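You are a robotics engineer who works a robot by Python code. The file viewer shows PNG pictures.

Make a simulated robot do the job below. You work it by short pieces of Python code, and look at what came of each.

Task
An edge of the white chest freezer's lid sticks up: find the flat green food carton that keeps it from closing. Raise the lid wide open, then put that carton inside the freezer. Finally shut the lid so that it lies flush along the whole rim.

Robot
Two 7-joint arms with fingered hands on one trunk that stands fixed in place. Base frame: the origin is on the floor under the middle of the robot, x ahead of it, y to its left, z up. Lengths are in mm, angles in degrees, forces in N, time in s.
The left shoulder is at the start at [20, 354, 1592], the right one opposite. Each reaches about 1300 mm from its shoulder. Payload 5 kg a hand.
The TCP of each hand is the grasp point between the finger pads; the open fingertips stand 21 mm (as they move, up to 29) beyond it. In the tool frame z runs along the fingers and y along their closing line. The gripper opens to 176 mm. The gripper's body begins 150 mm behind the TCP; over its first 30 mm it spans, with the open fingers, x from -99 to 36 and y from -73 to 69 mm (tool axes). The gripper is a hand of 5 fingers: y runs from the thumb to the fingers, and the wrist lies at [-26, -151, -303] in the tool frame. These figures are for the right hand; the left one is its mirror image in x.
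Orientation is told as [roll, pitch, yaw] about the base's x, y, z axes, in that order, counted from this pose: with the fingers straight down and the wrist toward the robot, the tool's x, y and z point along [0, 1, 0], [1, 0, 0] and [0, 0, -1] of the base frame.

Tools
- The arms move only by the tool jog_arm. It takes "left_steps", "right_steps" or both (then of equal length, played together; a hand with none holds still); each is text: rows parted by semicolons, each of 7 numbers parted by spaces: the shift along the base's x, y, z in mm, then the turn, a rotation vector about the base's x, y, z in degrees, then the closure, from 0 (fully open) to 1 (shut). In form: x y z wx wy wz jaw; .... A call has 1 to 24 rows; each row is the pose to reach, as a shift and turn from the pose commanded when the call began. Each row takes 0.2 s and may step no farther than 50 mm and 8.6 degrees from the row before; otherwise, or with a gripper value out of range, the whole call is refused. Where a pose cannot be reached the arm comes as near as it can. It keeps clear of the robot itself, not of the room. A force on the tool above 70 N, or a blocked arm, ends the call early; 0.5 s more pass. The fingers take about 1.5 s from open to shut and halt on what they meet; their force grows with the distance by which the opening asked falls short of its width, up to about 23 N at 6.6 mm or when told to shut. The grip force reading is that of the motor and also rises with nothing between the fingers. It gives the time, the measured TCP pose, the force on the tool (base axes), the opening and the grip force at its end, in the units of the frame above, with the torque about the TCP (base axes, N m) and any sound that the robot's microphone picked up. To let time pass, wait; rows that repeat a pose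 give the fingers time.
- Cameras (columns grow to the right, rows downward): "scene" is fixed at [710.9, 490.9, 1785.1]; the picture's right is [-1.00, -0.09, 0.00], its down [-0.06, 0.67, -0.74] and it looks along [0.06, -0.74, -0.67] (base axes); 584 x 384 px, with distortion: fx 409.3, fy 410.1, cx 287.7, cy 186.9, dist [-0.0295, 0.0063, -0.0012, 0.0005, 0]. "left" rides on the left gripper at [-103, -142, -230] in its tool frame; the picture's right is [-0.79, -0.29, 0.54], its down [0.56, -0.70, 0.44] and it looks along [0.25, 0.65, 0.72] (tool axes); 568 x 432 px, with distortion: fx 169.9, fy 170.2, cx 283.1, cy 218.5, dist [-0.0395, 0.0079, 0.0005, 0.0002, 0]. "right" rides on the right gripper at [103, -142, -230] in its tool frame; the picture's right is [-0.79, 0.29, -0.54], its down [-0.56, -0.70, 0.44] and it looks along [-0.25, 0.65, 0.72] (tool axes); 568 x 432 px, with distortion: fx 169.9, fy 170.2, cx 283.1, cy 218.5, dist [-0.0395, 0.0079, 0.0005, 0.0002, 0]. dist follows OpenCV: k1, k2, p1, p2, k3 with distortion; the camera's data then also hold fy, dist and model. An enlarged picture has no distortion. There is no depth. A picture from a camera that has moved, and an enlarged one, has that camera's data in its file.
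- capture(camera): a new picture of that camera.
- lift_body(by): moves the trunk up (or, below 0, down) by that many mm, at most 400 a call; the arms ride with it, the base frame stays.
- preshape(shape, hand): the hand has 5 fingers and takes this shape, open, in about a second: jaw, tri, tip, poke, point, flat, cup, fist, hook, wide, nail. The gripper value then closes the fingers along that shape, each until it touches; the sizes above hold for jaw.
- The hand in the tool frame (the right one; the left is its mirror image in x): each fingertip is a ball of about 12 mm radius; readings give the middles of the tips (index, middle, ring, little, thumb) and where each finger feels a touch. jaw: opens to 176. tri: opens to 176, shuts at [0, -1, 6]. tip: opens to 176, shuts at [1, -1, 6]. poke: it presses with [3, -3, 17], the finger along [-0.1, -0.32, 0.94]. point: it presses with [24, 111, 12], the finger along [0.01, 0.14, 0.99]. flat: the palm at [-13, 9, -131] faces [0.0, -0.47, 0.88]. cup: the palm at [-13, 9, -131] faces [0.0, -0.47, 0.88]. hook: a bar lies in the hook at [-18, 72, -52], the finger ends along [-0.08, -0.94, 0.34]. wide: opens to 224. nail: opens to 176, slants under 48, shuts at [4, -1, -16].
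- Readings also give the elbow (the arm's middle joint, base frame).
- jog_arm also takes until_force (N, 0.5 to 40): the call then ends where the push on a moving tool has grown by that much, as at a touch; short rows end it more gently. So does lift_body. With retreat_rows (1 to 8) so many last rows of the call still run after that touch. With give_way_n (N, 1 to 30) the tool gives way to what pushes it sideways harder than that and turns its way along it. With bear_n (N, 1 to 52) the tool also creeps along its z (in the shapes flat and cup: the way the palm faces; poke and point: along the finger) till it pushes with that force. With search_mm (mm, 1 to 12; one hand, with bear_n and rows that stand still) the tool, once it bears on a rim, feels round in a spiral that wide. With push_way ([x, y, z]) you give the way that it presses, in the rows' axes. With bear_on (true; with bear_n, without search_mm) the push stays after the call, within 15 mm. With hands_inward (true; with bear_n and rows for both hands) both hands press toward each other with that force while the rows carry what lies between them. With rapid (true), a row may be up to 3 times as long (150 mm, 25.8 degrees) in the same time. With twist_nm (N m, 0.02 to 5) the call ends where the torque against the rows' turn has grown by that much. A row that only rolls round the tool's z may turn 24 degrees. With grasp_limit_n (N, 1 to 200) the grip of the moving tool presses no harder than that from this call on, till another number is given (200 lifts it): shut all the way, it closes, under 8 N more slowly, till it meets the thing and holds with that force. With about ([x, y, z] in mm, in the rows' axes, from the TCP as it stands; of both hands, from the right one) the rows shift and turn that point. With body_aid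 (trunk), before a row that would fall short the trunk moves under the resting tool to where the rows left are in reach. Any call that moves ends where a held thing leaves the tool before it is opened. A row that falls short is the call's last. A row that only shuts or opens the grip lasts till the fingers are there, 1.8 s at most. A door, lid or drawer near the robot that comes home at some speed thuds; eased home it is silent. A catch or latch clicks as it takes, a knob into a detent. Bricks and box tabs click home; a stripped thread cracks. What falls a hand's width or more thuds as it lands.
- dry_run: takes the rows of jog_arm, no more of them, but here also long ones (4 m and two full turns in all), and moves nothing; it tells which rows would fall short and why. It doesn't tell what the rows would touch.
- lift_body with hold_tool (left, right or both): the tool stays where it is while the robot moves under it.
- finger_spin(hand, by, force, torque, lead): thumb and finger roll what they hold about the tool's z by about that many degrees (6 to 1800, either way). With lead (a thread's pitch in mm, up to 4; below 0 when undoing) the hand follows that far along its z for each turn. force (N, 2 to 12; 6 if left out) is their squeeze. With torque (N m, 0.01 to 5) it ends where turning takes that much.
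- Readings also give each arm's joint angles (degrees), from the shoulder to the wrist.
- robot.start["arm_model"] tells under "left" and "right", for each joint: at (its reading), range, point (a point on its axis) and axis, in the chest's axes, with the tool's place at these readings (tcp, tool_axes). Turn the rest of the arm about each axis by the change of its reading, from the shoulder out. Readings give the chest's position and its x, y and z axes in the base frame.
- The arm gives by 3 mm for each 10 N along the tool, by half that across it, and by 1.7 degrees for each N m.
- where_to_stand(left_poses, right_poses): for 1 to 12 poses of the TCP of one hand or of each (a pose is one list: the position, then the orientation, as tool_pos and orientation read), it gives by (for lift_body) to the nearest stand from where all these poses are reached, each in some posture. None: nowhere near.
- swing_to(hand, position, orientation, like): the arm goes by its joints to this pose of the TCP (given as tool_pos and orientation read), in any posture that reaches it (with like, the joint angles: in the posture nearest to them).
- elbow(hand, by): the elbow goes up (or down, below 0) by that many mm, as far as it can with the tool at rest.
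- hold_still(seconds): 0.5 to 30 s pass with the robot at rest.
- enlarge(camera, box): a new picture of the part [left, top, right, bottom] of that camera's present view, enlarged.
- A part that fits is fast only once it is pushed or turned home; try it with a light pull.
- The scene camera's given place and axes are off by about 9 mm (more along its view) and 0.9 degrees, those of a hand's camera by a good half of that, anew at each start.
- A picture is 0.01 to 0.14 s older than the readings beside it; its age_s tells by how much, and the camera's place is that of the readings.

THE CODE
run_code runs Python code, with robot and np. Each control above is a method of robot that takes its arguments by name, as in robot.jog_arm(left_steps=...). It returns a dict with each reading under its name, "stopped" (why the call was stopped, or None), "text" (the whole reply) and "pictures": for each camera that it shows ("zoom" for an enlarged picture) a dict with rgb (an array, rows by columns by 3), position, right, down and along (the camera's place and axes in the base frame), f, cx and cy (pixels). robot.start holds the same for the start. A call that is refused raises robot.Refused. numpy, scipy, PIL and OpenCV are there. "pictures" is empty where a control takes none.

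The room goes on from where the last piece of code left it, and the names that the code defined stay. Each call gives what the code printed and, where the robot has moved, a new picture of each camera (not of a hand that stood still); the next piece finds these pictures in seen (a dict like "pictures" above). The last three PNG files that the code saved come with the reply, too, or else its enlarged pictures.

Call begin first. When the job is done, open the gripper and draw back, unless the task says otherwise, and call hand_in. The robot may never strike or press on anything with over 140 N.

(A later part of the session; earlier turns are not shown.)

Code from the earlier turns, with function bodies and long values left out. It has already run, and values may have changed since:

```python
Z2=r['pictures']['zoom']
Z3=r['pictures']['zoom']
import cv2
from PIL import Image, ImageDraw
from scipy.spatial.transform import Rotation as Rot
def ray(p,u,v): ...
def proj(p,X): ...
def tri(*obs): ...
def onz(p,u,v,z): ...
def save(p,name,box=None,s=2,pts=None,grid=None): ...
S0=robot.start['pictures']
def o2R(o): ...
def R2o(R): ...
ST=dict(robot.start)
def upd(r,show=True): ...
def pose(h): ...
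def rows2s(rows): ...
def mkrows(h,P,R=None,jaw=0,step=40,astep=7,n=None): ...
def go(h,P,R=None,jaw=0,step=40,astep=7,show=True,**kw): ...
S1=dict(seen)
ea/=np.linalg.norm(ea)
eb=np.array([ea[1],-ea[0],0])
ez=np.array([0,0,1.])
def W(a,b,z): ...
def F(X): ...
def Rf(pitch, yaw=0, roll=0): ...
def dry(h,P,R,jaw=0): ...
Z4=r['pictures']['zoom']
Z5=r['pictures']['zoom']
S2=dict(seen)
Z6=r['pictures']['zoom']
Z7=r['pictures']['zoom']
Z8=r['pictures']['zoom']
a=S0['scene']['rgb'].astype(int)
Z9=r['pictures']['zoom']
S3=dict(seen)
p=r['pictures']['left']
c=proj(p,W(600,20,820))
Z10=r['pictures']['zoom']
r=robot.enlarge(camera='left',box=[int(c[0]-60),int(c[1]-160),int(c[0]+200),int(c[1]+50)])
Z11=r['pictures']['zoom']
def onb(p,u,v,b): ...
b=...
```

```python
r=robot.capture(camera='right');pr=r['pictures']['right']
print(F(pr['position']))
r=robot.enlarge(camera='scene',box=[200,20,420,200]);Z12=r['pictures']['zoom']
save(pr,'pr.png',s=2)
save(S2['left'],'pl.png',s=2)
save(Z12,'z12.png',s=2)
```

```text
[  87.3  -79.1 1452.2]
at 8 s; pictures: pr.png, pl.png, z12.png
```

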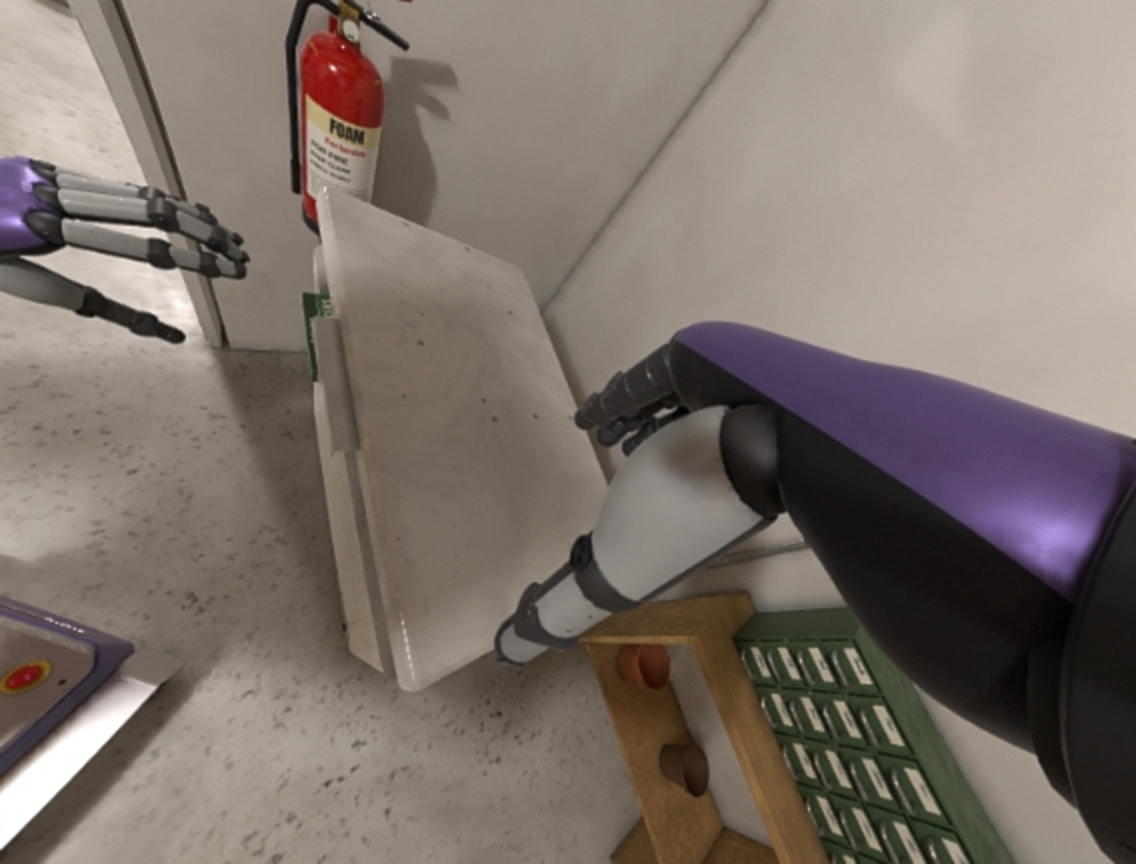

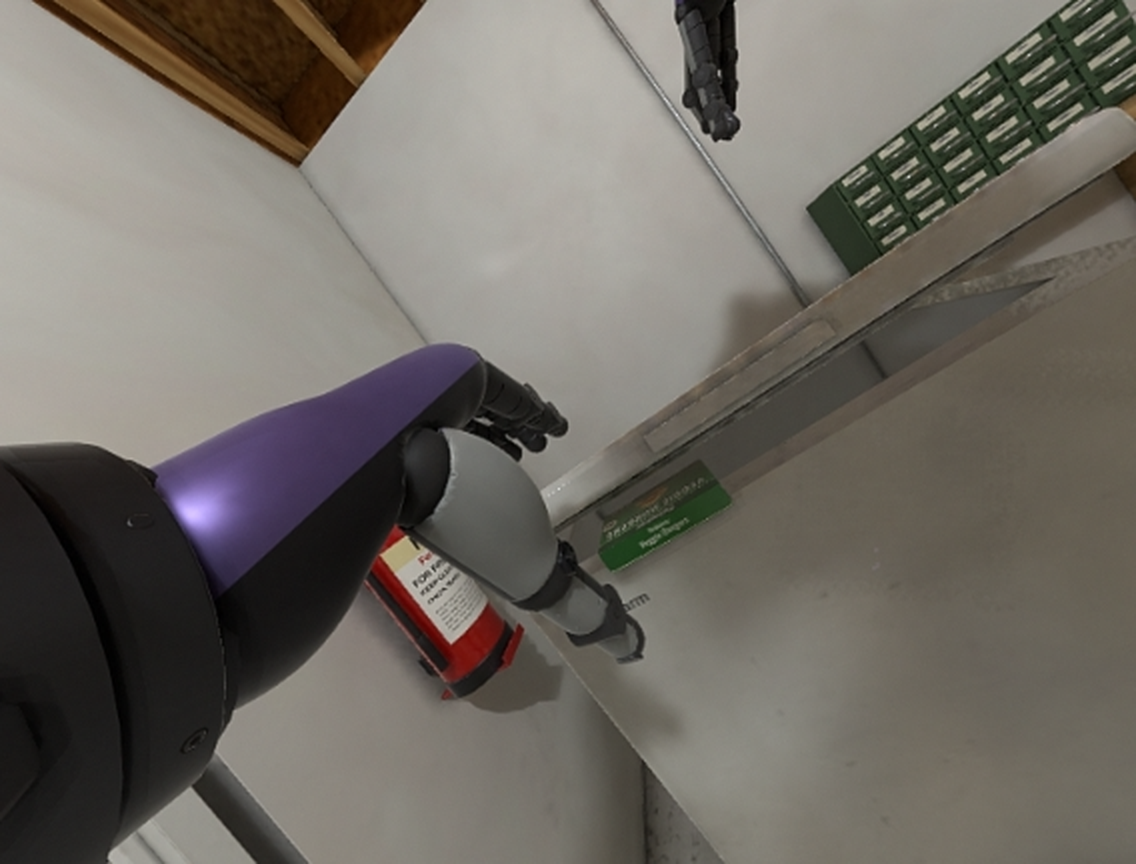

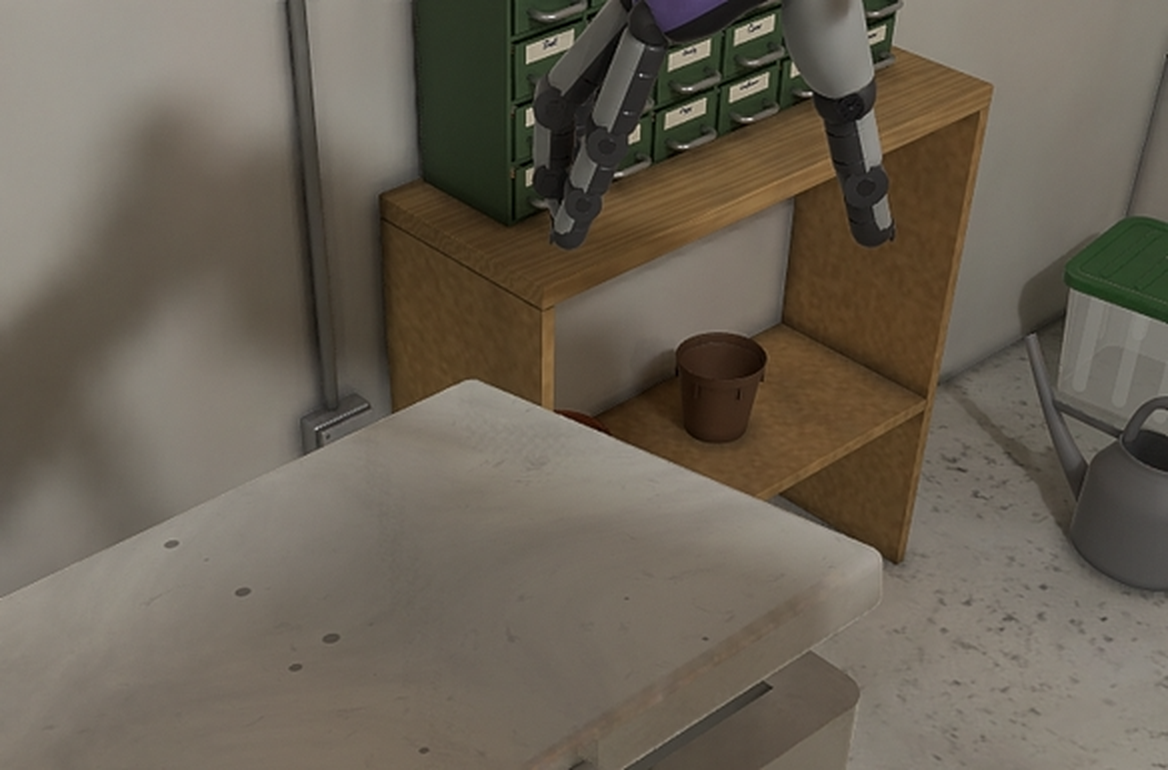

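```python
def T(n,*o):
    X,e=tri(*o);print(n,'base',X,'F',F(X),e);return X
T('ceil corner',(S2['left'],150,83),(S3['left'],199,123))
T('shelf back',(Z12,190,97),(pr,374,296))
T('shelf front',(Z12,272,144),(pr,346,318))
# room corner line
def vline(*o):
    A=np.zeros((2,2));b=np.zeros(2)
    for p,u,v in o:
        q,d=ray(p,u,v);n=np.array([-d[1],d[0]]);n/=np.linalg.norm(n);A+=np.outer(n,n);b+=n*(n@q[:2])
    return np.append(np.linalg.solve(A,b),0)
print('corner',F(vline((S2['left'],150,83),(pr,300,124),(S1['left'],305,72))))
print('pipe',F(vline((S2['left'],380,127),(Z12,160,150),(pr,385,275))))
T('s1',(Z4,229,99),(Z5,262,185),(Z2,207,171.5),(Z3,267,147.5))
T('s1L',(Z4,229,99),(Z2,207,171.5),(Z9,421,77.5))
T('s4',(Z4,384,31),(Z2,327.5,126.5),(Z5,326,201),(Z3,324,202))
T('s5',(Z2,325,43.5),(Z3,390,194),(Z12,85,272))
T('s3',(Z4,162,19),(Z2,149,85),(Z3,342,110),(Z5,335,128))
T('BL',(Z2,80,64),(Z3,358,68),(Z5,349,91),(Z9,84,84))
T('BR',(Z12,235,190),(S0['right'],283,279))
```

```text
ceil corner base [542.8  79.2 992.7] F [ 518.5 -462.1  992.7] [0. 0.]
shelf back base [ 1005.2 -1469.    821.4] F [-241.2  963.9  821.4] [12. 12.]
shelf front base [  786.  -1204.7   848.4] F [-211.2  621.8  848.4] [15.2 15.2]
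corner [1205.4 1056.3    0. ]
pipe [-129.4  967.1    0. ]
s1 base [ 958.  -353.5  869.7] F [509.6 137.5 869.7] [20.  69.7 17.7 37.4]
s1L base [ 950.7 -339.6  927.9] F [514.1 122.4 927.9] [7.4 1.1 6.5]
s4 base [ 921.3 -530.5  905.1] F [359.  237.5 905.1] [5.5 3.3 4.6 6.2]
s5 base [1084.9 -689.9  878.2] F [363.2 465.9 878.2] [6.6 1.9 5. ]
s3 base [1248.1 -419.8  871. ] F [669.3 388.6 871. ] [ 2.8  4.5 13.3 12. ]
BL base [1482.8 -362.9  859.7] F [876.1 513.1 859.7] [ 8.3 11.7  2.8  6. ]
BR base [ 849.8 -892.9  937.8] F [ 53.4 445.  937.8] [4.6 4.6]
at 8 s; pictures: none, as the robot has not moved
```

```python
print(F(onz(Z9,65,268,0)),F(onz(Z9,152,220,0)),F(onz(pr,271,157,0)),F(onz(Z12,470,192,0)),F(onz(S0['right'],254,182,0)),F(onz(S0['right'],117,193,0)))
HB,HZ=520,795
def lidpt(a,r,t,ang):
    # r: distance from hinge toward the front along lid, t: above lid's hinge plane
    c,s=np.cos(np.radians(ang)),np.sin(np.radians(ang))
    return W(a,HB-r*c+t*s,HZ+r*s+t*c)
for a in (150,350):
  for ang,pit in ((8,90),(8,70),(45,70),(80,50),(90,50),(100,50)):
    for yaw in (0,20):
      P=lidpt(a,510,25,ang)
      r=robot.where_to_stand(right_poses=[list(P)+list(R2o(Rf(pit,yaw)))])
      print(a,ang,pit,yaw,F(P),r['text'][:150].replace('\n',' | '))
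```

```text
[1066.8  969.7    0. ] [856.2 972.4   0. ] [1620.2 1414.2    0. ] [-1597.5  1040.3     0. ] [1359.8 1169.3    0. ] [1185.3 -254.     0. ]
solution.py:74: UserWarning: Gimbal lock detected. Setting third angle to zero since it is not possible to uniquely determine all angles.
150 8 90 0 [150.   18.4 890.7] by: 0.0
150 8 90 20 [150.   18.4 890.7] by: 0.0
150 8 70 0 [150.   18.4 890.7] by: 0.0
150 8 70 20 [150.   18.4 890.7] by: 0.0
150 45 70 0 [ 150.   177.1 1173.3] by: 0.0
150 45 70 20 [ 150.   177.1 1173.3] by: 0.0
150 80 50 0 [ 150.   456.1 1301.6] by: 0.0
150 80 50 20 [ 150.   456.1 1301.6] by: 0.0
150 90 50 0 [ 150.  545. 1305.] by: 0.0
150 90 50 20 [ 150.  545. 1305.] by: 0.0
150 100 50 0 [ 150.   633.2 1292.9] by: 0.0
150 100 50 20 [ 150.   633.2 1292.9] by: 0.0
350 8 90 0 [350.   18.4 890.7] by: -100.0
350 8 90 20 [350.   18.4 890.7] by: 0.0
350 8 70 0 [350.   18.4 890.7] by: 0.0
350 8 70 20 [350.   18.4 890.7] by: 0.0
350 45 70 0 [ 350.   177.1 1173.3] by: 0.0
350 45 70 20 [ 350.   177.1 1173.3] by: 0.0
350 80 50 0 [ 350.   456.1 1301.6] by: 0.0
350 80 50 20 [ 350.   456.1 1301.6] by: 0.0
350 90 50 0 [ 350.  545. 1305.] by: 0.0
350 90 50 20 [ 350.  545. 1305.] by: 0.0
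350 100 50 0 [ 350.   633.2 1292.9] by: None
350 100 50 20 [ 350.   633.2 1292.9] by: None
at 8 s; pictures: scene
```

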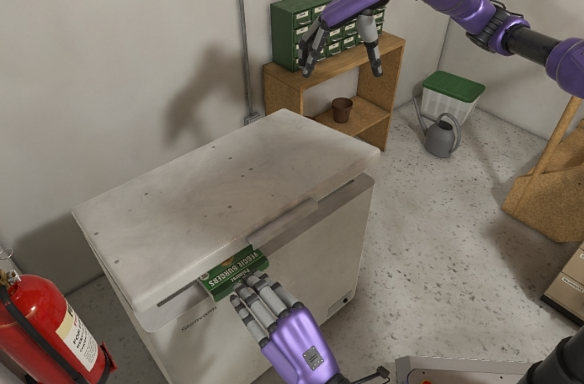

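```python
import warnings;warnings.filterwarnings('ignore')
def prow(h,poses,base=None):
    p0,Ra=pose(h) if base is None else base
    return [list(np.array(P)-p0)+list(Rot.from_matrix(R@Ra.T).as_rotvec(degrees=True))+[j] for P,R,j in poses]
def arc(ang,a=200,jaw=0.42):
    s=np.clip((ang-8)/82,0,1.2)
    phi=-8+28*s
    depth=45+25*s
    return (lidpt(a,520-depth,28,ang),Rf(90-ang+phi),jaw)
pre=[(W(200,-130,1150),Rf(40),0),(W(200,-110,900),Rf(74),0.42)]
for a in (200,130):
    ps=pre+[arc(x,a) for x in (8,20,30,40,50,60,70,80,90,100)]
    r=robot.dry_run(right_steps=rows2s(prow('right',ps)));print(r['text'])
print([F(arc(x)[0]) for x in (8,45,90)])
```

```text
right hand would fall short: row 1, 2, 3, 4, 5, 12 (row 1: joint 4 at its end (1 is at the shoulder); short by 139.0 mm and 33.0 degrees; no clear posture reaches the last pose from here; it does with the tool turned by [-1.0, -30.0, 5.0] degrees about the base axes; with body_aid the robot looks for a place from which the rows are in reach)
right fingertips at the last pose, as now bent (base frame): [[1157.0, -981.0, 1249.0], [1136.0, -1002.0, 1248.0], [1115.0, -1022.0, 1255.0], [1088.0, -1034.0, 1285.0], [1012.0, -849.0, 1203.0]]
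right hand would fall short: row 1, 2, 3, 4, 5, 6, 12 (row 1: joint 4 at its end (1 is at the shoulder); short by 139.0 mm and 33.0 degrees; the last pose is in reach with the trunk moved by 100.0 mm; with body_aid the robot looks for a place from which the rows are in reach)
right fingertips at the last pose, as now bent (base frame): [[1107.0, -1030.0, 1249.0], [1086.0, -1052.0, 1248.0], [1065.0, -1071.0, 1255.0], [1039.0, -1083.0, 1285.0], [962.0, -899.0, 1203.0]]
[array([200. ,  53.5, 888.8]), array([ 200. ,  211.9, 1142.7]), array([ 200.,  548., 1245.])]
at 8 s; pictures: scene
```

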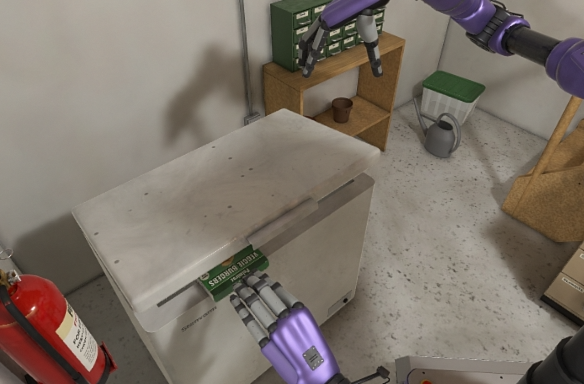

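```python
from scipy.optimize import least_squares
AM=robot.start['arm_model']
def chest(dz=0): return np.array(ST['chest position'])+[0,0,dz],np.array(ST['chest axes']).T
def fk(h,q,dz=0):
    m=AM[h];R=np.eye(3);t=np.zeros(3);pts=[]
    for i in range(7):
        p=np.array(m['point'][i]);ax=np.array(m['axis'][i]);ax=ax/np.linalg.norm(ax)
        pts.append(R@p+t)
        Ri=Rot.from_rotvec(ax*(q[i]-m['at'][i]),degrees=True).as_matrix()
        t=R@(p-Ri@p)+t;R=R@Ri
    c,C=chest(dz)
    return c+C@(R@np.array(m['tcp'])+t),C@R@np.array(m['tool_axes']).T,[c+C@p for p in pts]
for h in('left','right'):
    P,R,pts=fk(h,ST[h+'_joint angles']);print(P,R2o(R),ST[h+'_tool_pos'],ST[h+'_orientation'],pts[3],ST[h+'_elbow'],R.T@(pts[5]-P))
for nm,pre in dict(
  A=[(W(200,-20,1150),Rf(10,30),0),(W(200,-130,1050),Rf(15,20),0),(W(200,-150,920),Rf(35,10),0),(W(200,-110,900),Rf(74),0.42)],
  B=[(W(250,-20,1150),Rf(10,40),0),(W(250,-130,1050),Rf(15,35),0),(W(230,-150,920),Rf(35,25),0),(W(200,-110,900),Rf(74,15),0.42)]).items():
    ps=pre+[arc(x,200) for x in (8,20,30,40,50,60,70,80,90)]
    r=robot.dry_run(right_steps=rows2s(prow('right',ps)));print(nm,r['text'])
```

```text
[796.3 -52.8 862.2] [  0.8 -61.  -46.1] [812.7, -52.1, 849.2] [-0.5, -60.4, -44.9] [213.  489.3 900.1] [217.7, 489.1, 898.8] [  26.3 -150.8 -302.7]
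[ 625.8 -601.7 1232.5] [-0.3 -0.4  0.2] [646.2, -601.6, 1222.5] [-0.3, 0.4, 0.3] [ 156.3 -830.7 1266.3] [162.7, -830.7, 1264.6] [ -26.2 -150.7 -302.6]
A right hand would fall short: row 2, 3, 4, 5, 6 (row 2: joint 4 at its end (1 is at the shoulder); short by 100.0 mm and 8.0 degrees; another posture of the arm reaches the last pose; with body_aid the robot looks for a place from which the rows are in reach)
right fingertips at the last pose, as now bent (base frame): [[1101.0, -924.0, 1275.0], [1080.0, -946.0, 1274.0], [1058.0, -965.0, 1281.0], [1029.0, -974.0, 1310.0], [960.0, -797.0, 1207.0]]
B right hand would fall short: row 2, 3, 4, 5, 6, 7 (row 2: joint 4 at its end (1 is at the shoulder); short by 58.0 mm and 3.0 degrees; another posture of the arm reaches the last pose; with body_aid the robot looks for a place from which the rows are in reach)
right fingertips at the last pose, as now bent (base frame): [[1101.0, -924.0, 1275.0], [1080.0, -946.0, 1274.0], [1058.0, -965.0, 1281.0], [1029.0, -974.0, 1310.0], [960.0, -797.0, 1207.0]]
at 8 s; pictures: scene
```

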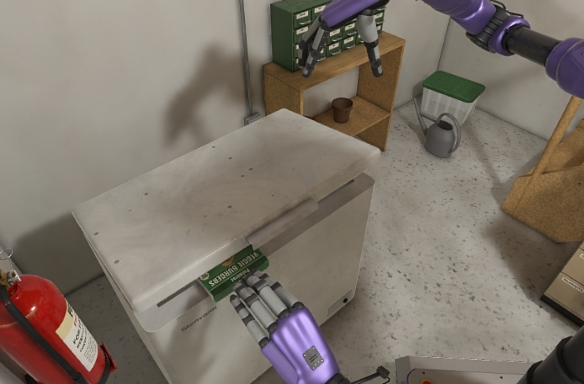

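```python
r=upd(robot.lift_body(by=230,hold_tool='both'))
print(r['chest position'],r['left_joint angles'],r['right_joint angles'],r['right_elbow'])
for nm,pre in dict(
  A=[(W(200,-20,1120),Rf(10,30),0),(W(200,-130,1020),Rf(15,20),0),(W(200,-150,920),Rf(35,10),0),(W(200,-110,900),Rf(74),0.42)],
  B=[(W(250,-20,1100),Rf(10,40),0),(W(250,-130,1000),Rf(15,35),0),(W(230,-150,920),Rf(35,25),0),(W(200,-110,900),Rf(74,15),0.42)]).items():
    ps=pre+[arc(x,200) for x in (8,20,30,40,50,60,70,80,90)]
    r=robot.dry_run(right_steps=rows2s(prow('right',ps)));print(nm,r['text'])
```

```text
t 12.0 stopped: None
  left [813.0, -52.8, 847.9] [-0.2, -60.2, -44.9] F [-1.2, -0.2, 0.1] T [-0.01, 0.03, 0.03] w 176.0 0.0
  right [647.9, -600.2, 1221.0] [-0.1, 0.5, 0.4] F [-0.3, 0.1, -0.5] T [0.01, -0.01, 0.01] w 175.4 0.0
[22.3, 0.4, 1570.0] [20.2, 4.3, -36.4, 48.4, -14.3, 39.0, 27.6] [15.1, 82.8, -15.5, 121.5, 62.0, -62.5, 37.5] [74.1, -848.1, 1514.2]
A every row is in reach
right fingertips at the last pose, as now bent (base frame): [[1099.0, -926.0, 1276.0], [1078.0, -947.0, 1275.0], [1056.0, -966.0, 1282.0], [1027.0, -975.0, 1311.0], [958.0, -799.0, 1209.0]]
B every row is in reach
right fingertips at the last pose, as now bent (base frame): [[1099.0, -926.0, 1276.0], [1078.0, -947.0, 1275.0], [1056.0, -966.0, 1282.0], [1027.0, -975.0, 1311.0], [958.0, -799.0, 1209.0]]
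at 12 s; pictures: scene
```

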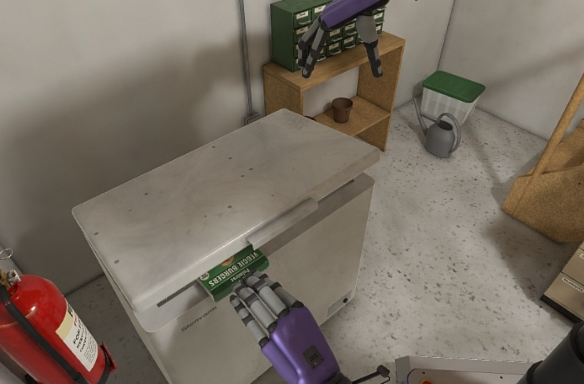

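```python
def path(h,poses,step=40,astep=7,show=True,**kw):
    # dense interpolation through poses
    p0,Ra=pose(h);dense=[]
    for P,R,j in poses:
        P=np.array(P,float);w=Rot.from_matrix(R@Ra.T).as_rotvec(degrees=True);d=P-p0
        n=int(max(1,np.ceil(np.linalg.norm(d)/step),np.ceil(np.linalg.norm(w)/astep)))
        for i in range(1,n+1): dense.append((p0+d*i/n,Rot.from_rotvec(w*i/n,degrees=True).as_matrix()@Ra,j))
        p0,Ra=P,R
    for k in range(0,len(dense),24):
        r=upd(robot.jog_arm(**{h+'_steps':rows2s(prow(h,dense[k:k+24]))},**kw),False)
        if r['stopped'] or 'short' in r['text']: print(r['text'][:600]);break
    if show: rep(h,r)
    return r
def rep(h,r):
    P,R=pose(h);f=np.array(r[h+'_wrist_force'])
    print('t',r['time'],h,'F',F(P),'o',ST[h+'_orientation'],'force(abz)',np.array([f@ea,f@eb,f[2]]),'T',r[h+'_wrist_torque'],'w',r[h+'_grip_width'],r[h+'_gripper_force'],'stop',r['stopped'])
    extra=[l for l in r['text'].split('\n') if 'touch' in l or 'sound' in l or 'heard' in l]
    if extra: print('   ',extra)
def tips(h):
    P,R=pose(h);return np.array([F(P+R@np.array(t)) for t in ST[h+'_fingertips']])
r=path('right',[(W(200,-20,1120),Rf(10,30),0.42),(W(200,-150,1030),Rf(15,20),0.42),(W(200,-170,930),Rf(35,10),0.42),(W(200,-110,895),Rf(74),0.42)])
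print(r['text']);print(tips('right'))
```

```text
t 16.7 right F [ 197.2 -109.8  895.7] o [-0.7, -74.0, -45.1] force(abz) [-0.3 -0.7 -0.2] T [0.0, 0.01, 0.01] w 101.6 0.1 stop None
time: 16.7
left_tool_pos: [813.0, -52.7, 848.1]
left_orientation: [-0.2, -60.2, -44.9]
left_wrist_force: [0.0, -0.7, -0.2]
left_wrist_torque: [0.02, -0.01, 0.01]
left_grip_width: 176.0
left_gripper_force: 0.0
left_shape: jaw
left_fingertips: [[-10.7, 100.1, 6.2], [18.8, 100.3, 7.1], [47.8, 101.6, 0.4], [74.7, 98.7, -32.3], [0.6, -101.1, 4.2]]
left_joint angles: [20.2, 4.3, -36.3, 48.2, -14.3, 39.1, 27.5]
left_elbow: [223.2, 368.0, 1115.6]
right_tool_pos: [562.0, -397.3, 895.7]
right_orientation: [-0.7, -74.0, -45.1]
right_wrist_force: [-0.7, 0.3, -0.2]
right_wrist_torque: [0.0, 0.01, 0.01]
right_grip_width: 101.6
right_gripper_force: 0.1
right_shape: jaw
right_fingertips: [[10.2, 62.8, 7.4], [-18.9, 63.2, 6.5], [-48.0, 64.4, -0.6], [-74.0, 67.4, -21.1], [0.6, -65.1, 5.0]]
right_joint angles: [-1.2, 16.1, -51.5, 75.7, -97.7, -103.0, 115.1]
right_elbow: [34.3, -464.9, 1085.7]
right joints allow a turn about the tool's z of: [70.0, -210.0]
trunk travel left (down, up): [-730.0, 71.0]
chest position: [22.6, -0.8, 1572.1]
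chest axes: [[0.9999, 0.0001, -0.0151], [-0.0001, 1.0, 0.0], [0.0151, 0.0, 0.9999]]
[[ 207.4  -85.3  954. ]
 [ 178.3  -86.3  954.7]
 [ 149.2  -93.   957.9]
 [ 123.4 -112.1  966.6]
 [ 197.6 -122.9  831.7]]
at 17 s; pictures: scene, right
```

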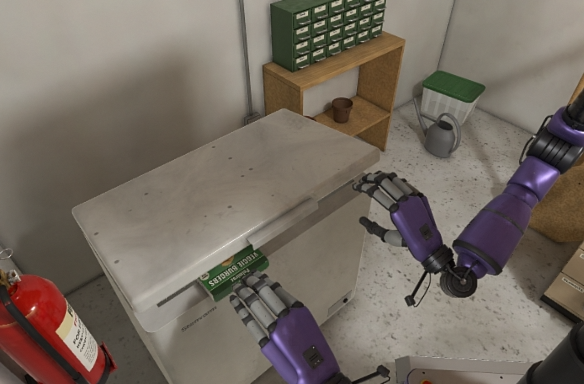

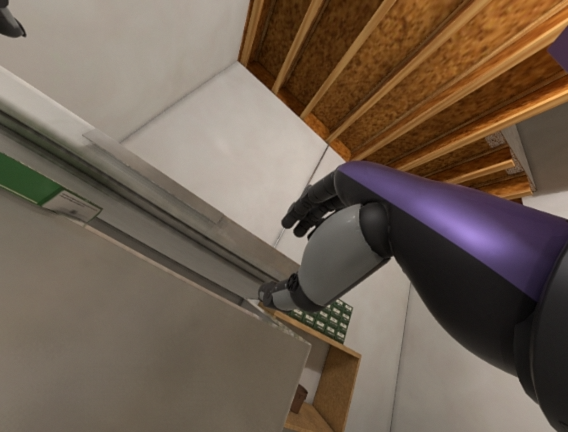

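```python
pr2=seen['right']
r=robot.enlarge(camera='right',box=[0,100,320,360]);Z13=r['pictures']['zoom']
print(F(pr2['position']))
pts=[W(a,0,z) for a in (200,400) for z in (783,868,922)]+[W(312,-34,891),W(550,-34,891),W(507,-36,817),W(507,87,816),W(0,0,783)]
save(Z13,'z13.png',s=2,pts=pts)
r=robot.enlarge(camera='right',box=[0,140,120,240]);Z14=r['pictures']['zoom']
save(Z14,'z14.png',s=2)
```

```text
[ 302.7 -369.1  823.8]
at 17 s; pictures: z13.png, z14.png
```

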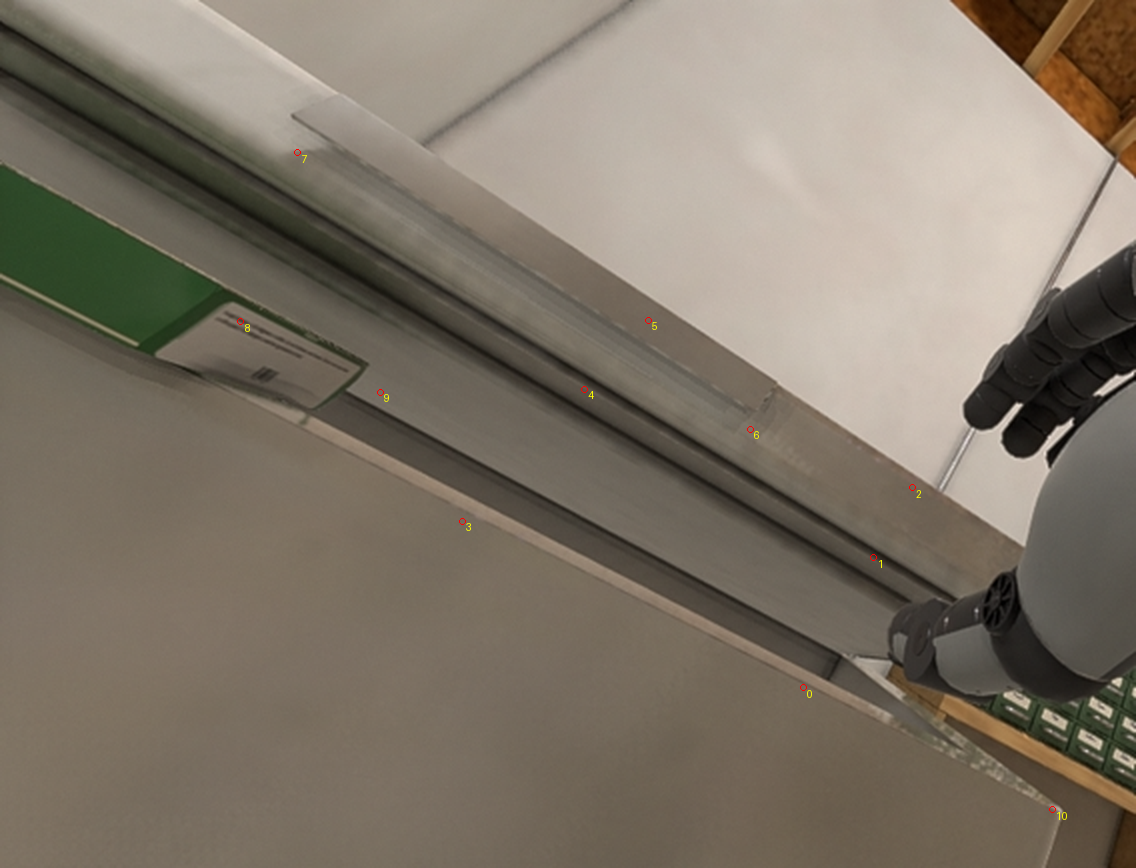

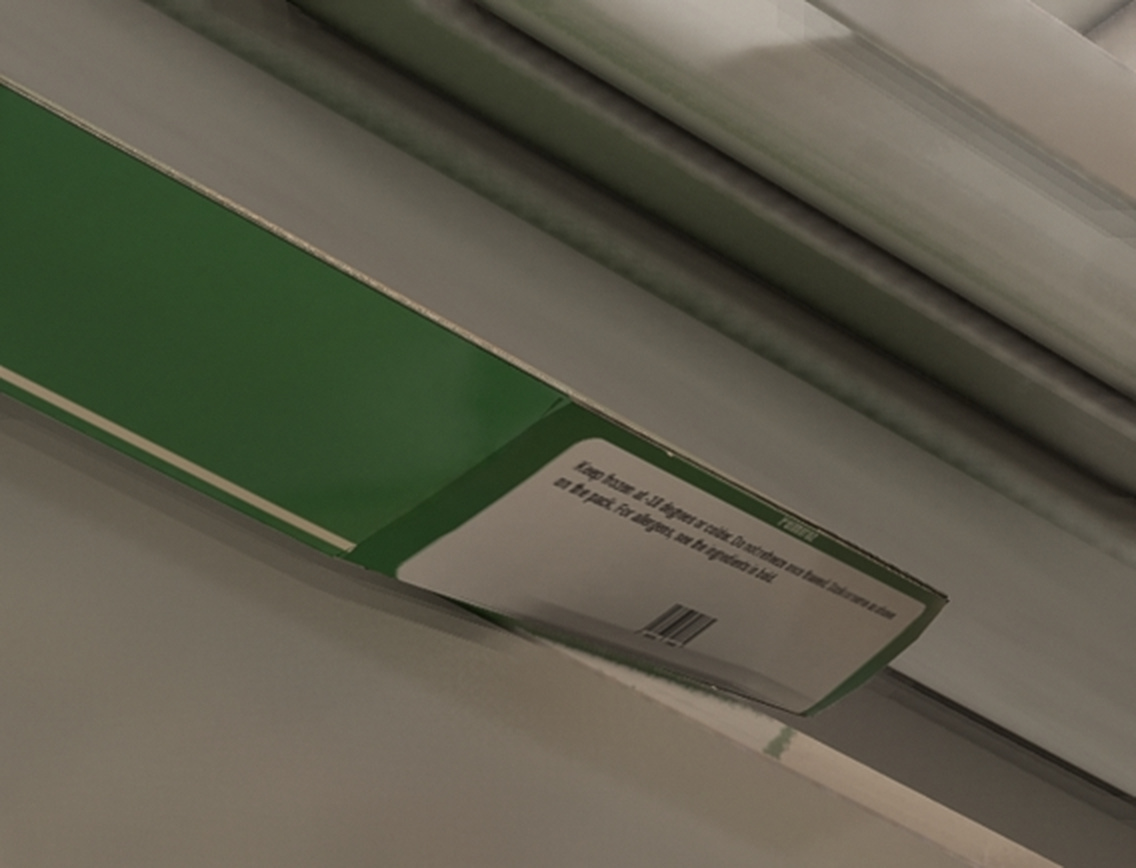

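```python
r=path('right',[(W(200,55,893),Rf(74),0.42)],step=20,until_force=6)
print(tips('right'),r['right_joint angles'])
```

```text
t 23.8 right F [199.2  54.7 893.4] o [0.4, -74.2, -45.8] force(abz) [0.1 0.5 0.2] T [0.02, 0.03, 0.0] w 101.6 0.1 stop None
[[209.3  78.9 951.8]
 [180.2  78.1 952.4]
 [151.1  71.5 955.4]
 [125.1  52.6 963.9]
 [200.   41.8 829.4]] [6.4, 20.3, -46.2, 67.9, -91.6, -93.7, 122.3]
at 24 s; pictures: scene, right
```

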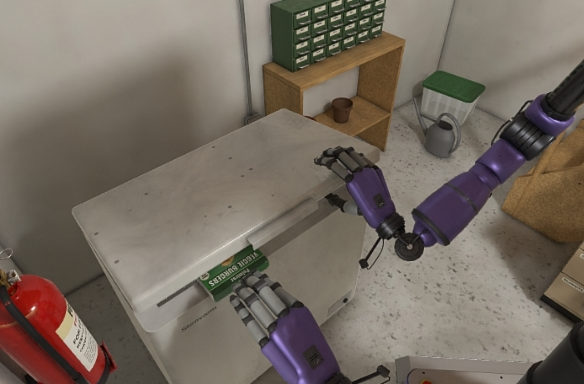

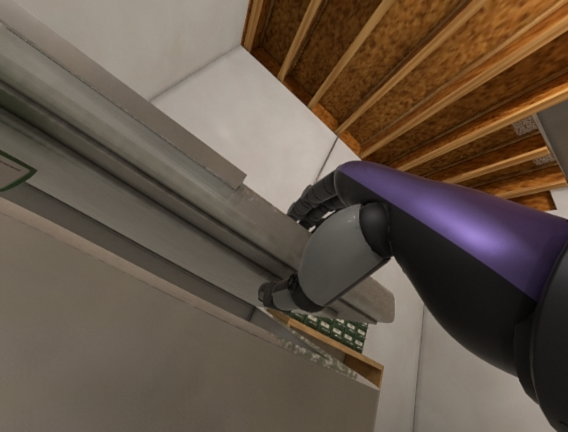

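```python
def arc(ang,a=200,jaw=0.42):
    s=np.clip((ang-8)/82,0,1.2)
    phi=-8+28*s
    depth=47+28*s
    return (lidpt(a,520-depth,32,ang),Rf(90-ang+phi),jaw)
for ang in (10,12,15,18):
    r=path('right',[arc(ang)],step=8,until_force=30)
    if r['stopped']: break
print(r['text'])
```

```text
t 25.3 right F [200.3  61.2 908.3] o [0.1, -72.6, -45.4] force(abz) [ 0.8 -0.4  0.3] T [0.02, 0.0, 0.01] w 102.0 0.1 stop None
    ['right_touch: [-, -, -, -, [0.1, -61.0, 18.2]]']
t 26.5 right F [199.9  64.2 924. ] o [0.0, -72.2, -45.3] force(abz) [ 0.3 -2.4 -7.3] T [-0.28, -0.27, -0.03] w 105.0 0.0 stop None
    ['right_touch: [-, -, -, -, [2.3, -65.5, -50.0]]']
t 28.0 right F [200.6  71.3 949.1] o [-0.1, -68.5, -45.0] force(abz) [ 0.1 -7.2 -6.8] T [0.14, 0.12, -0.03] w 102.6 0.2 stop None
    ['right_touch: [-, -, -, -, [-8.3, -67.3, 16.1]]']
t 29.5 right F [199.5  78.7 968.7] o [0.1, -65.9, -45.5] force(abz) [ -0.  -15.5  -5. ] T [0.63, 0.6, -0.18] w 101.6 0.0 stop None
    ['right_touch: [-, -, -, -, [-9.3, -69.6, 18.2]]']
time: 29.5
left_tool_pos: [812.8, -52.5, 848.4]
left_orientation: [-0.2, -60.2, -44.9]
left_wrist_force: [-0.4, 0.6, 0.3]
left_wrist_torque: [-0.03, -0.02, 0.04]
left_grip_width: 176.0
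left_gripper_force: 0.1
left_shape: jaw
left_fingertips: [[-10.7, 100.1, 6.2], [18.8, 100.3, 7.1], [47.8, 101.6, 0.4], [74.7, 98.7, -32.3], [0.6, -101.1, 4.2]]
left_joint angles: [20.2, 4.3, -36.3, 48.2, -14.3, 39.1, 27.5]
left_elbow: [223.2, 368.0, 1115.6]
right_tool_pos: [696.2, -529.7, 968.7]
right_orientation: [0.1, -65.9, -45.5]
right_wrist_force: [-10.9, 11.0, -5.0]
right_wrist_torque: [0.63, 0.6, -0.18]
right_grip_width: 101.6
right_gripper_force: 0.0
right_shape: jaw
right_fingertips: [[10.2, 62.8, 7.4], [-18.9, 63.2, 6.5], [-48.0, 64.4, -0.6], [-74.0, 67.4, -21.1], [-0.6, -66.9, 4.8]]
right_touch: [-, -, -, -, [-9.3, -69.6, 18.2]]
right_joint angles: [3.2, 27.0, -41.3, 89.2, -81.9, -86.7, 107.7]
right_elbow: [74.8, -558.6, 1118.1]
right joints allow a turn about the tool's z of: [100.0, -300.0]
trunk travel left (down, up): [-730.0, 71.0]
chest position: [22.2, -0.4, 1572.1]
chest axes: [[0.9999, 0.0, -0.0148], [0.0, 1.0, -0.0002], [0.0148, 0.0002, 0.9999]]
at 29 s; pictures: scene, right
```

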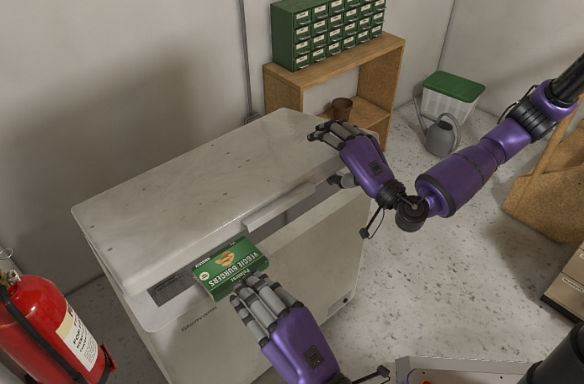

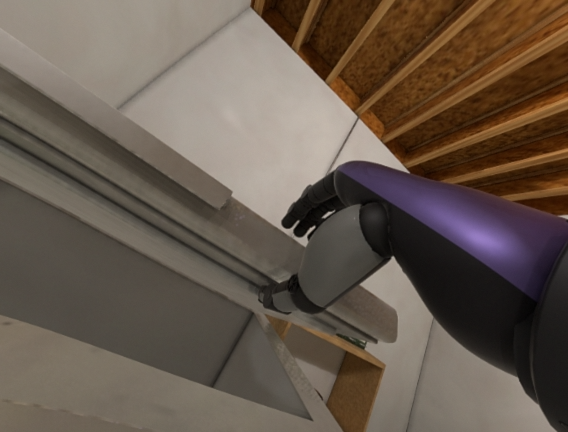

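```python
P,R=pose('right')
prev=seen['scene']
r=path('right',[(P-8*eb-3*ez,R,0.42)],step=5)
r=path('right',[(P-12*eb-22*ez,R,0.42)],step=5)
r=upd(robot.hold_still(seconds=1.0),False);rep('right',r)
print(tips('right'))
r=robot.enlarge(camera='right',box=[150,150,410,360]);Z15=r['pictures']['zoom']
```

```text
t 30.4 right F [198.7  76.1 967.3] o [0.1, -66.9, -45.4] force(abz) [-1.  -7.  -5.6] T [0.27, 0.28, 0.02] w 99.3 0.1 stop None
    ['right_touch: [-, -, -, -, [-1.2, -62.9, 14.7]]']
t 31.9 right F [200.8  68.2 946.7] o [0.3, -66.5, -45.5] force(abz) [-0.1 -0.1  0.4] T [0.04, 0.05, 0.01] w 100.7 0.0 stop None
t 32.9 right F [200.6  68.2 946.6] o [0.3, -66.4, -45.5] force(abz) [0.1 0.2 0.4] T [-0.05, -0.01, -0.02] w 101.2 0.0 stop None
[[ 210.7  100.1 1001.2]
 [ 181.6   99.5 1001.9]
 [ 152.5   93.5 1005.8]
 [ 126.4   76.  1016.7]
 [ 200.8   47.4  885.6]]
at 33 s; pictures: scene, right, 074_zoom.png
```

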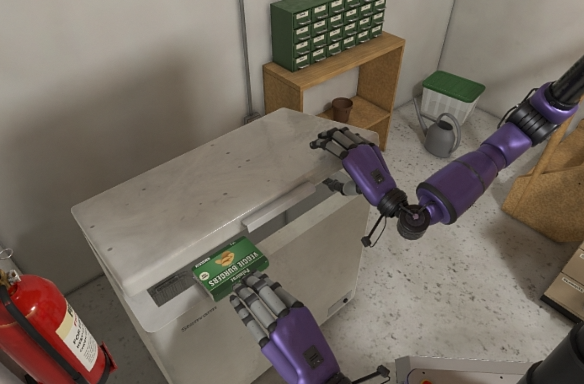

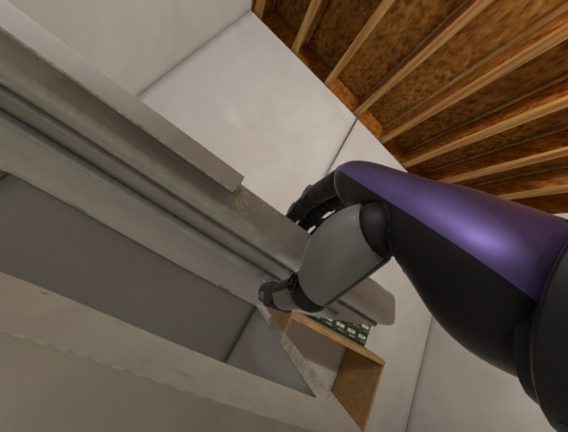

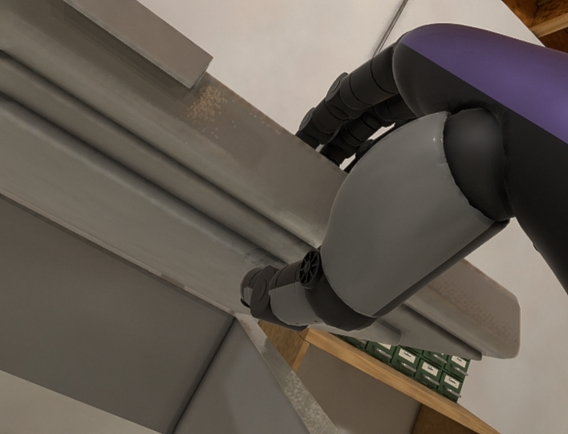

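```python
TH=np.array([0.6,-71,5.0])
def arcT(th,r=440,a=200,jaw=0.35,phi=None):
    if phi is None: phi=-8+28*np.clip((th-10)/70,0,1)
    R=Rf(90-(th+4)+phi)
    return (lidpt(a,r,0,th)-R@TH,R,jaw)
r=path('right',[arcT(10.2,480),arcT(10.2,440)],step=10,until_force=5)
print(tips('right'))
if not r['stopped']:
  for ths in ((13,16),(19,22),(25,28),(31,34,37)):
    r=path('right',[arcT(t) for t in ths],step=12,until_force=25)
    if r['stopped']: break
print(r['right_joint angles'])
```

```text
t 35.1 right F [198.1 109.4 940. ] o [0.6, -68.0, -46.3] force(abz) [ 0.4 -0.   0.4] T [-0.01, 0.01, -0.01] w 112.6 0.0 stop None
[[ 208.1  142.  1000.7]
 [ 178.4  141.2 1001.2]
 [ 149.9  135.1 1004.7]
 [ 123.7  117.2 1015.5]
 [ 198.5   87.4  872.2]]
t 37.4 right F [199.8 122.8 983.3] o [-0.6, -64.6, -44.4] force(abz) [-1.8 -2.5 -8.1] T [-0.13, 0.06, 0.07] w 111.9 0.0 stop None
    ['right_touch: [-, -, -, -, [-1.0, -58.9, 4.9]]']
t 39.7 right F [ 198.7  143.7 1023. ] o [-0.2, -60.6, -45.1] force(abz) [-0.7 -2.3 -7.8] T [-0.06, 0.07, 0.01] w 111.6 0.0 stop None
    ['right_touch: [-, -, -, -, [0.0, -59.1, 4.9]]']
t 42.0 right F [ 201.5  165.  1064.3] o [-0.2, -57.4, -45.4] force(abz) [-2.1 -2.8 -7.9] T [-0.17, 0.01, 0.08] w 113.0 0.1 stop None
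    ['right_touch: [-, -, -, -, [0.1, -59.3, 4.9]]']
t 45.3 right F [ 200.4  207.8 1120. ] o [0.6, -51.8, -45.5] force(abz) [ 1.6 -3.5 -5. ] T [0.05, 0.01, -0.02] w 113.9 0.1 stop None
    ['right_touch: [-, -, -, -, [-0.1, -58.9, 5.6]]']
[9.3, 36.8, -28.0, 107.8, -51.2, -78.2, 84.2]
at 45 s; pictures: scene, right
```

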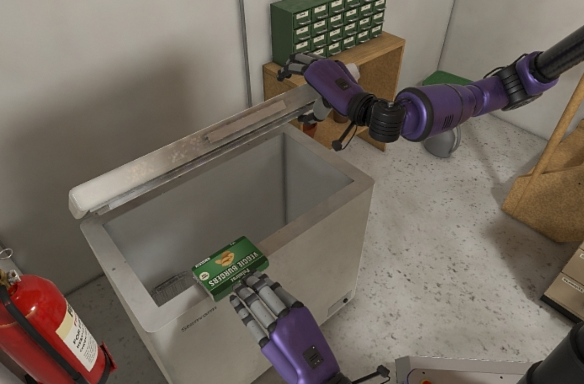

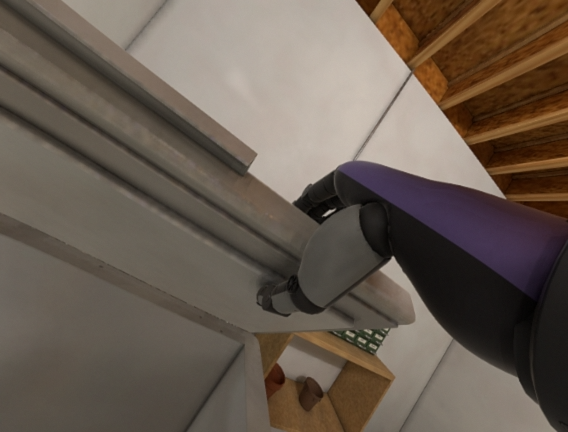

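```python
for ths in ((40,43,46),(49,52,55),(58,61,64),(67,70)):
    r=path('right',[arcT(t) for t in ths],step=12,until_force=14)
    if r['stopped']: break
print(r['right_joint angles'])
```

```text
t 48.5 right F [ 199.4  260.6 1166.3] o [0.3, -46.1, -45.9] force(abz) [ 1.4 -3.8 -3.3] T [0.05, 0.06, -0.05] w 114.2 0.1 stop None
    ['right_touch: [-, -, -, -, [0.0, -58.7, 7.3]]']
t 51.8 right F [ 198.6  316.9 1205.7] o [-0.1, -41.2, -45.3] force(abz) [ 0.6 -2.4 -2.6] T [0.11, -0.02, -0.06] w 113.4 0.0 stop None
    ['right_touch: [-, -, -, -, [-0.6, -59.0, 7.2]]']
t 55.1 right F [ 199.   382.1 1234.8] o [-0.4, -35.6, -44.9] force(abz) [ 0.1 -2.  -3. ] T [-0.03, 0.02, 0.02] w 113.6 0.0 stop None
    ['right_touch: [-, -, -, -, [-0.3, -60.0, 7.6]]']
t 57.5 right F [ 198.1  428.  1251.7] o [0.1, -31.9, -45.2] force(abz) [-1.1 -3.  -0.6] T [0.07, 0.06, 0.03] w 115.5 0.0 stop None
    ['right_touch: [-, -, -, -, [1.0, -57.3, 9.0]]']
[35.7, 41.3, -17.9, 90.1, -9.3, -72.5, 56.9]
at 58 s; pictures: scene, right
```

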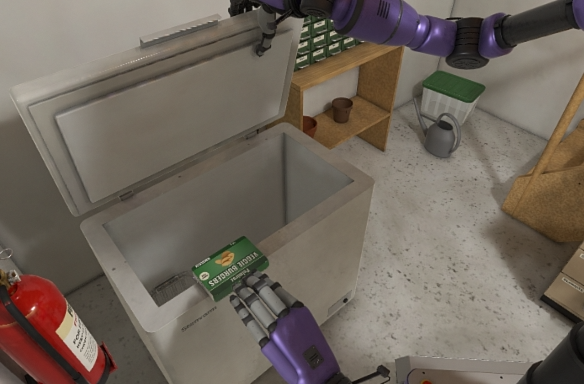

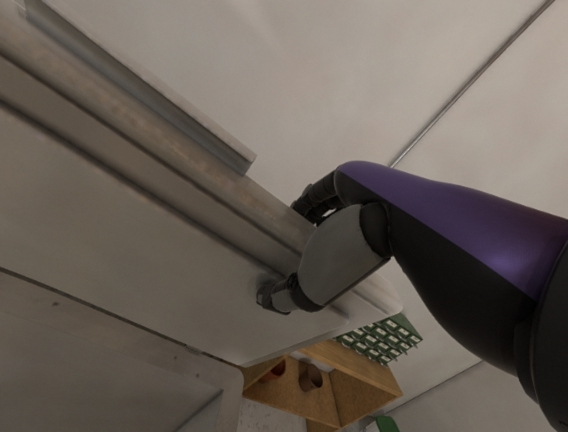

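```python
for t in (73,76,79,82,85,88,91):
    r=path('right',[arcT(t)],step=6,until_force=6)
    f=np.array(r['right_wrist_force'])
    if r['stopped'] or np.linalg.norm(f)>8: break
print(t,r['right_joint angles'],tips('right'))
```

```text
t 58.9 right F [ 200.5  448.9 1254.4] o [-0.2, -30.1, -45.3] force(abz) [-1.4 -4.3  0.1] T [0.05, 0.13, 0.07] w 114.4 0.0 stop None
    ['right_touch: [-, -, -, -, [-0.3, -59.0, 8.6]]']
time: 60.8
left_tool_pos: [812.0, -51.3, 848.2]
left_orientation: [-0.4, -60.2, -44.8]
left_wrist_force: [-0.1, -0.2, -0.4]
left_wrist_torque: [-0.01, -0.02, 0.01]
left_grip_width: 176.0
left_gripper_force: 0.0
left_shape: jaw
left_fingertips: [[-10.7, 100.1, 6.2], [18.8, 100.3, 7.1], [47.8, 101.6, 0.4], [74.7, 98.7, -32.3], [0.6, -101.1, 4.2]]
left_joint angles: [20.1, 4.4, -36.4, 48.6, -14.3, 38.9, 27.5]
left_elbow: [219.4, 370.5, 1113.7]
right_tool_pos: [971.5, -806.4, 1259.9]
right_orientation: [0.0, -28.0, -45.2]
right_wrist_force: [-5.2, 6.9, -2.3]
right_wrist_torque: [0.13, 0.08, -0.06]
t 60.8 right F [ 200.7  469.  1259.9] o [0.0, -28.0, -45.2] force(abz) [ 1.2 -8.6 -2.3] T [0.13, 0.08, -0.06] w 116.3 0.1 stop stopped in row 5 (right hand): the force on the tool changed by as much as was asked; the commanded pose now lies on the row's line, as far along as the tool got
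    ['right_touch: [-, -, -, -, [-0.9, -61.3, 9.1]]']
76 [42.0, 40.0, -17.7, 81.3, -4.8, -70.5, 51.9] [[ 211.4  532.9 1285.5]
 [ 181.5  534.3 1286.5]
 [ 153.1  530.8 1292.8]
 [ 126.7  524.3 1312.6]
 [ 200.2  407.1 1220.7]]
at 61 s; pictures: scene, right
```

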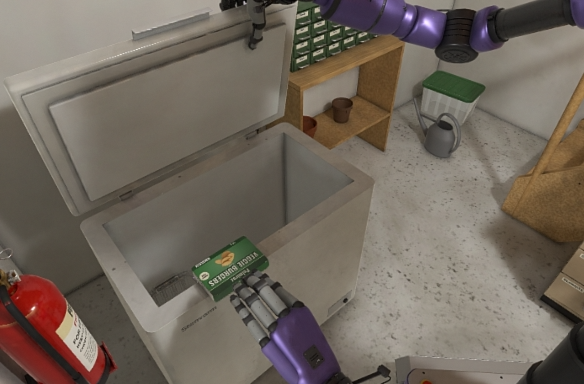

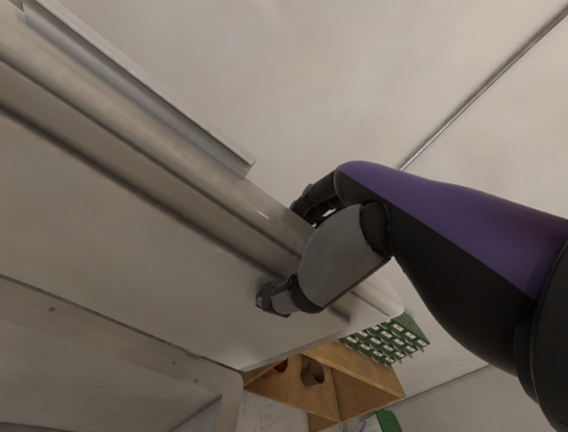

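```python
a0=robot.enlarge(camera='scene',box=[0,0,150,110])['pictures']['zoom']
r=path('right',[arcT(76.3)],step=2,until_force=6)
a1=robot.enlarge(camera='scene',box=[0,0,150,110])['pictures']['zoom']
r=path('right',[arcT(73.5)],step=4)
r=upd(robot.hold_still(seconds=1.5),False);rep('right',r)
a2=robot.enlarge(camera='scene',box=[0,0,150,110])['pictures']['zoom']
def shift(p,q):
    g=lambda x:cv2.Laplacian(cv2.GaussianBlur(cv2.cvtColor(x['rgb'],cv2.COLOR_RGB2GRAY).astype(np.float32),(0,0),1.5),cv2.CV_32F)
    return cv2.phaseCorrelate(g(p),g(q))
print(shift(a0,a1),shift(a1,a2))
Image.fromarray(np.dstack([x['rgb'][:,:,1] for x in (a0,a1,a2)])).save('cmp.png')
```

```text
time: 62.3
left_tool_pos: [810.5, -51.4, 849.4]
left_orientation: [-0.4, -60.2, -44.8]
left_wrist_force: [0.0, 1.2, -0.5]
left_wrist_torque: [-0.01, -0.01, 0.02]
left_grip_width: 176.0
left_gripper_force: 0.0
left_shape: jaw
left_fingertips: [[-10.7, 100.1, 6.2], [18.8, 100.3, 7.1], [47.8, 101.6, 0.4], [74.7, 98.7, -32.3], [0.6, -101.1, 4.2]]
left_joint angles: [19.9, 4.5, -36.4, 49.0, -14.4, 38.7, 27.6]
left_elbow: [214.1, 369.5, 1112.3]
right_tool_pos: [971.3, -806.1, 1260.0]
right_orientation: [-0.1, -27.9, -45.5]
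right_wrist_force: [-7.7, 7.4, -3.6]
right_wrist_torque: [0.16, 0.19, -0.02]

t 62.3 right F [ 200.8  468.7 1260. ] o [-0.1, -27.9, -45.5] force(abz) [ -0.3 -10.7  -3.6] T [0.16, 0.19, -0.02] w 113.4 0.0 stop stopped in row 4 (right hand): the force on the tool changed by as much as was asked; the commanded pose now lies on the row's line, as far along as the tool got
    ['right_touch: [-, -, -, -, [-0.7, -60.7, 8.5]]']
t 63.8 right F [ 198.6  456.8 1257.2] o [0.1, -30.4, -45.3] force(abz) [-0.2  0.9  0.4] T [-0.01, -0.01, 0.0] w 109.6 0.1 stop None
    ['right_touch: [-, -, -, [-76.9, 53.3, -49.1], -]']
t 65.3 right F [ 198.6  456.4 1256.9] o [0.4, -30.8, -45.6] force(abz) [ 0.3 -0.9  0.2] T [0.01, -0.02, -0.01] w 113.1 0.1 stop None
((0.008341065351828547, 0.005024732981695479), 0.9549065388997395) ((-0.009953501185350433, 0.010790920336489762), 0.9508008874257405)
at 65 s; pictures: scene, right, cmp.png
```

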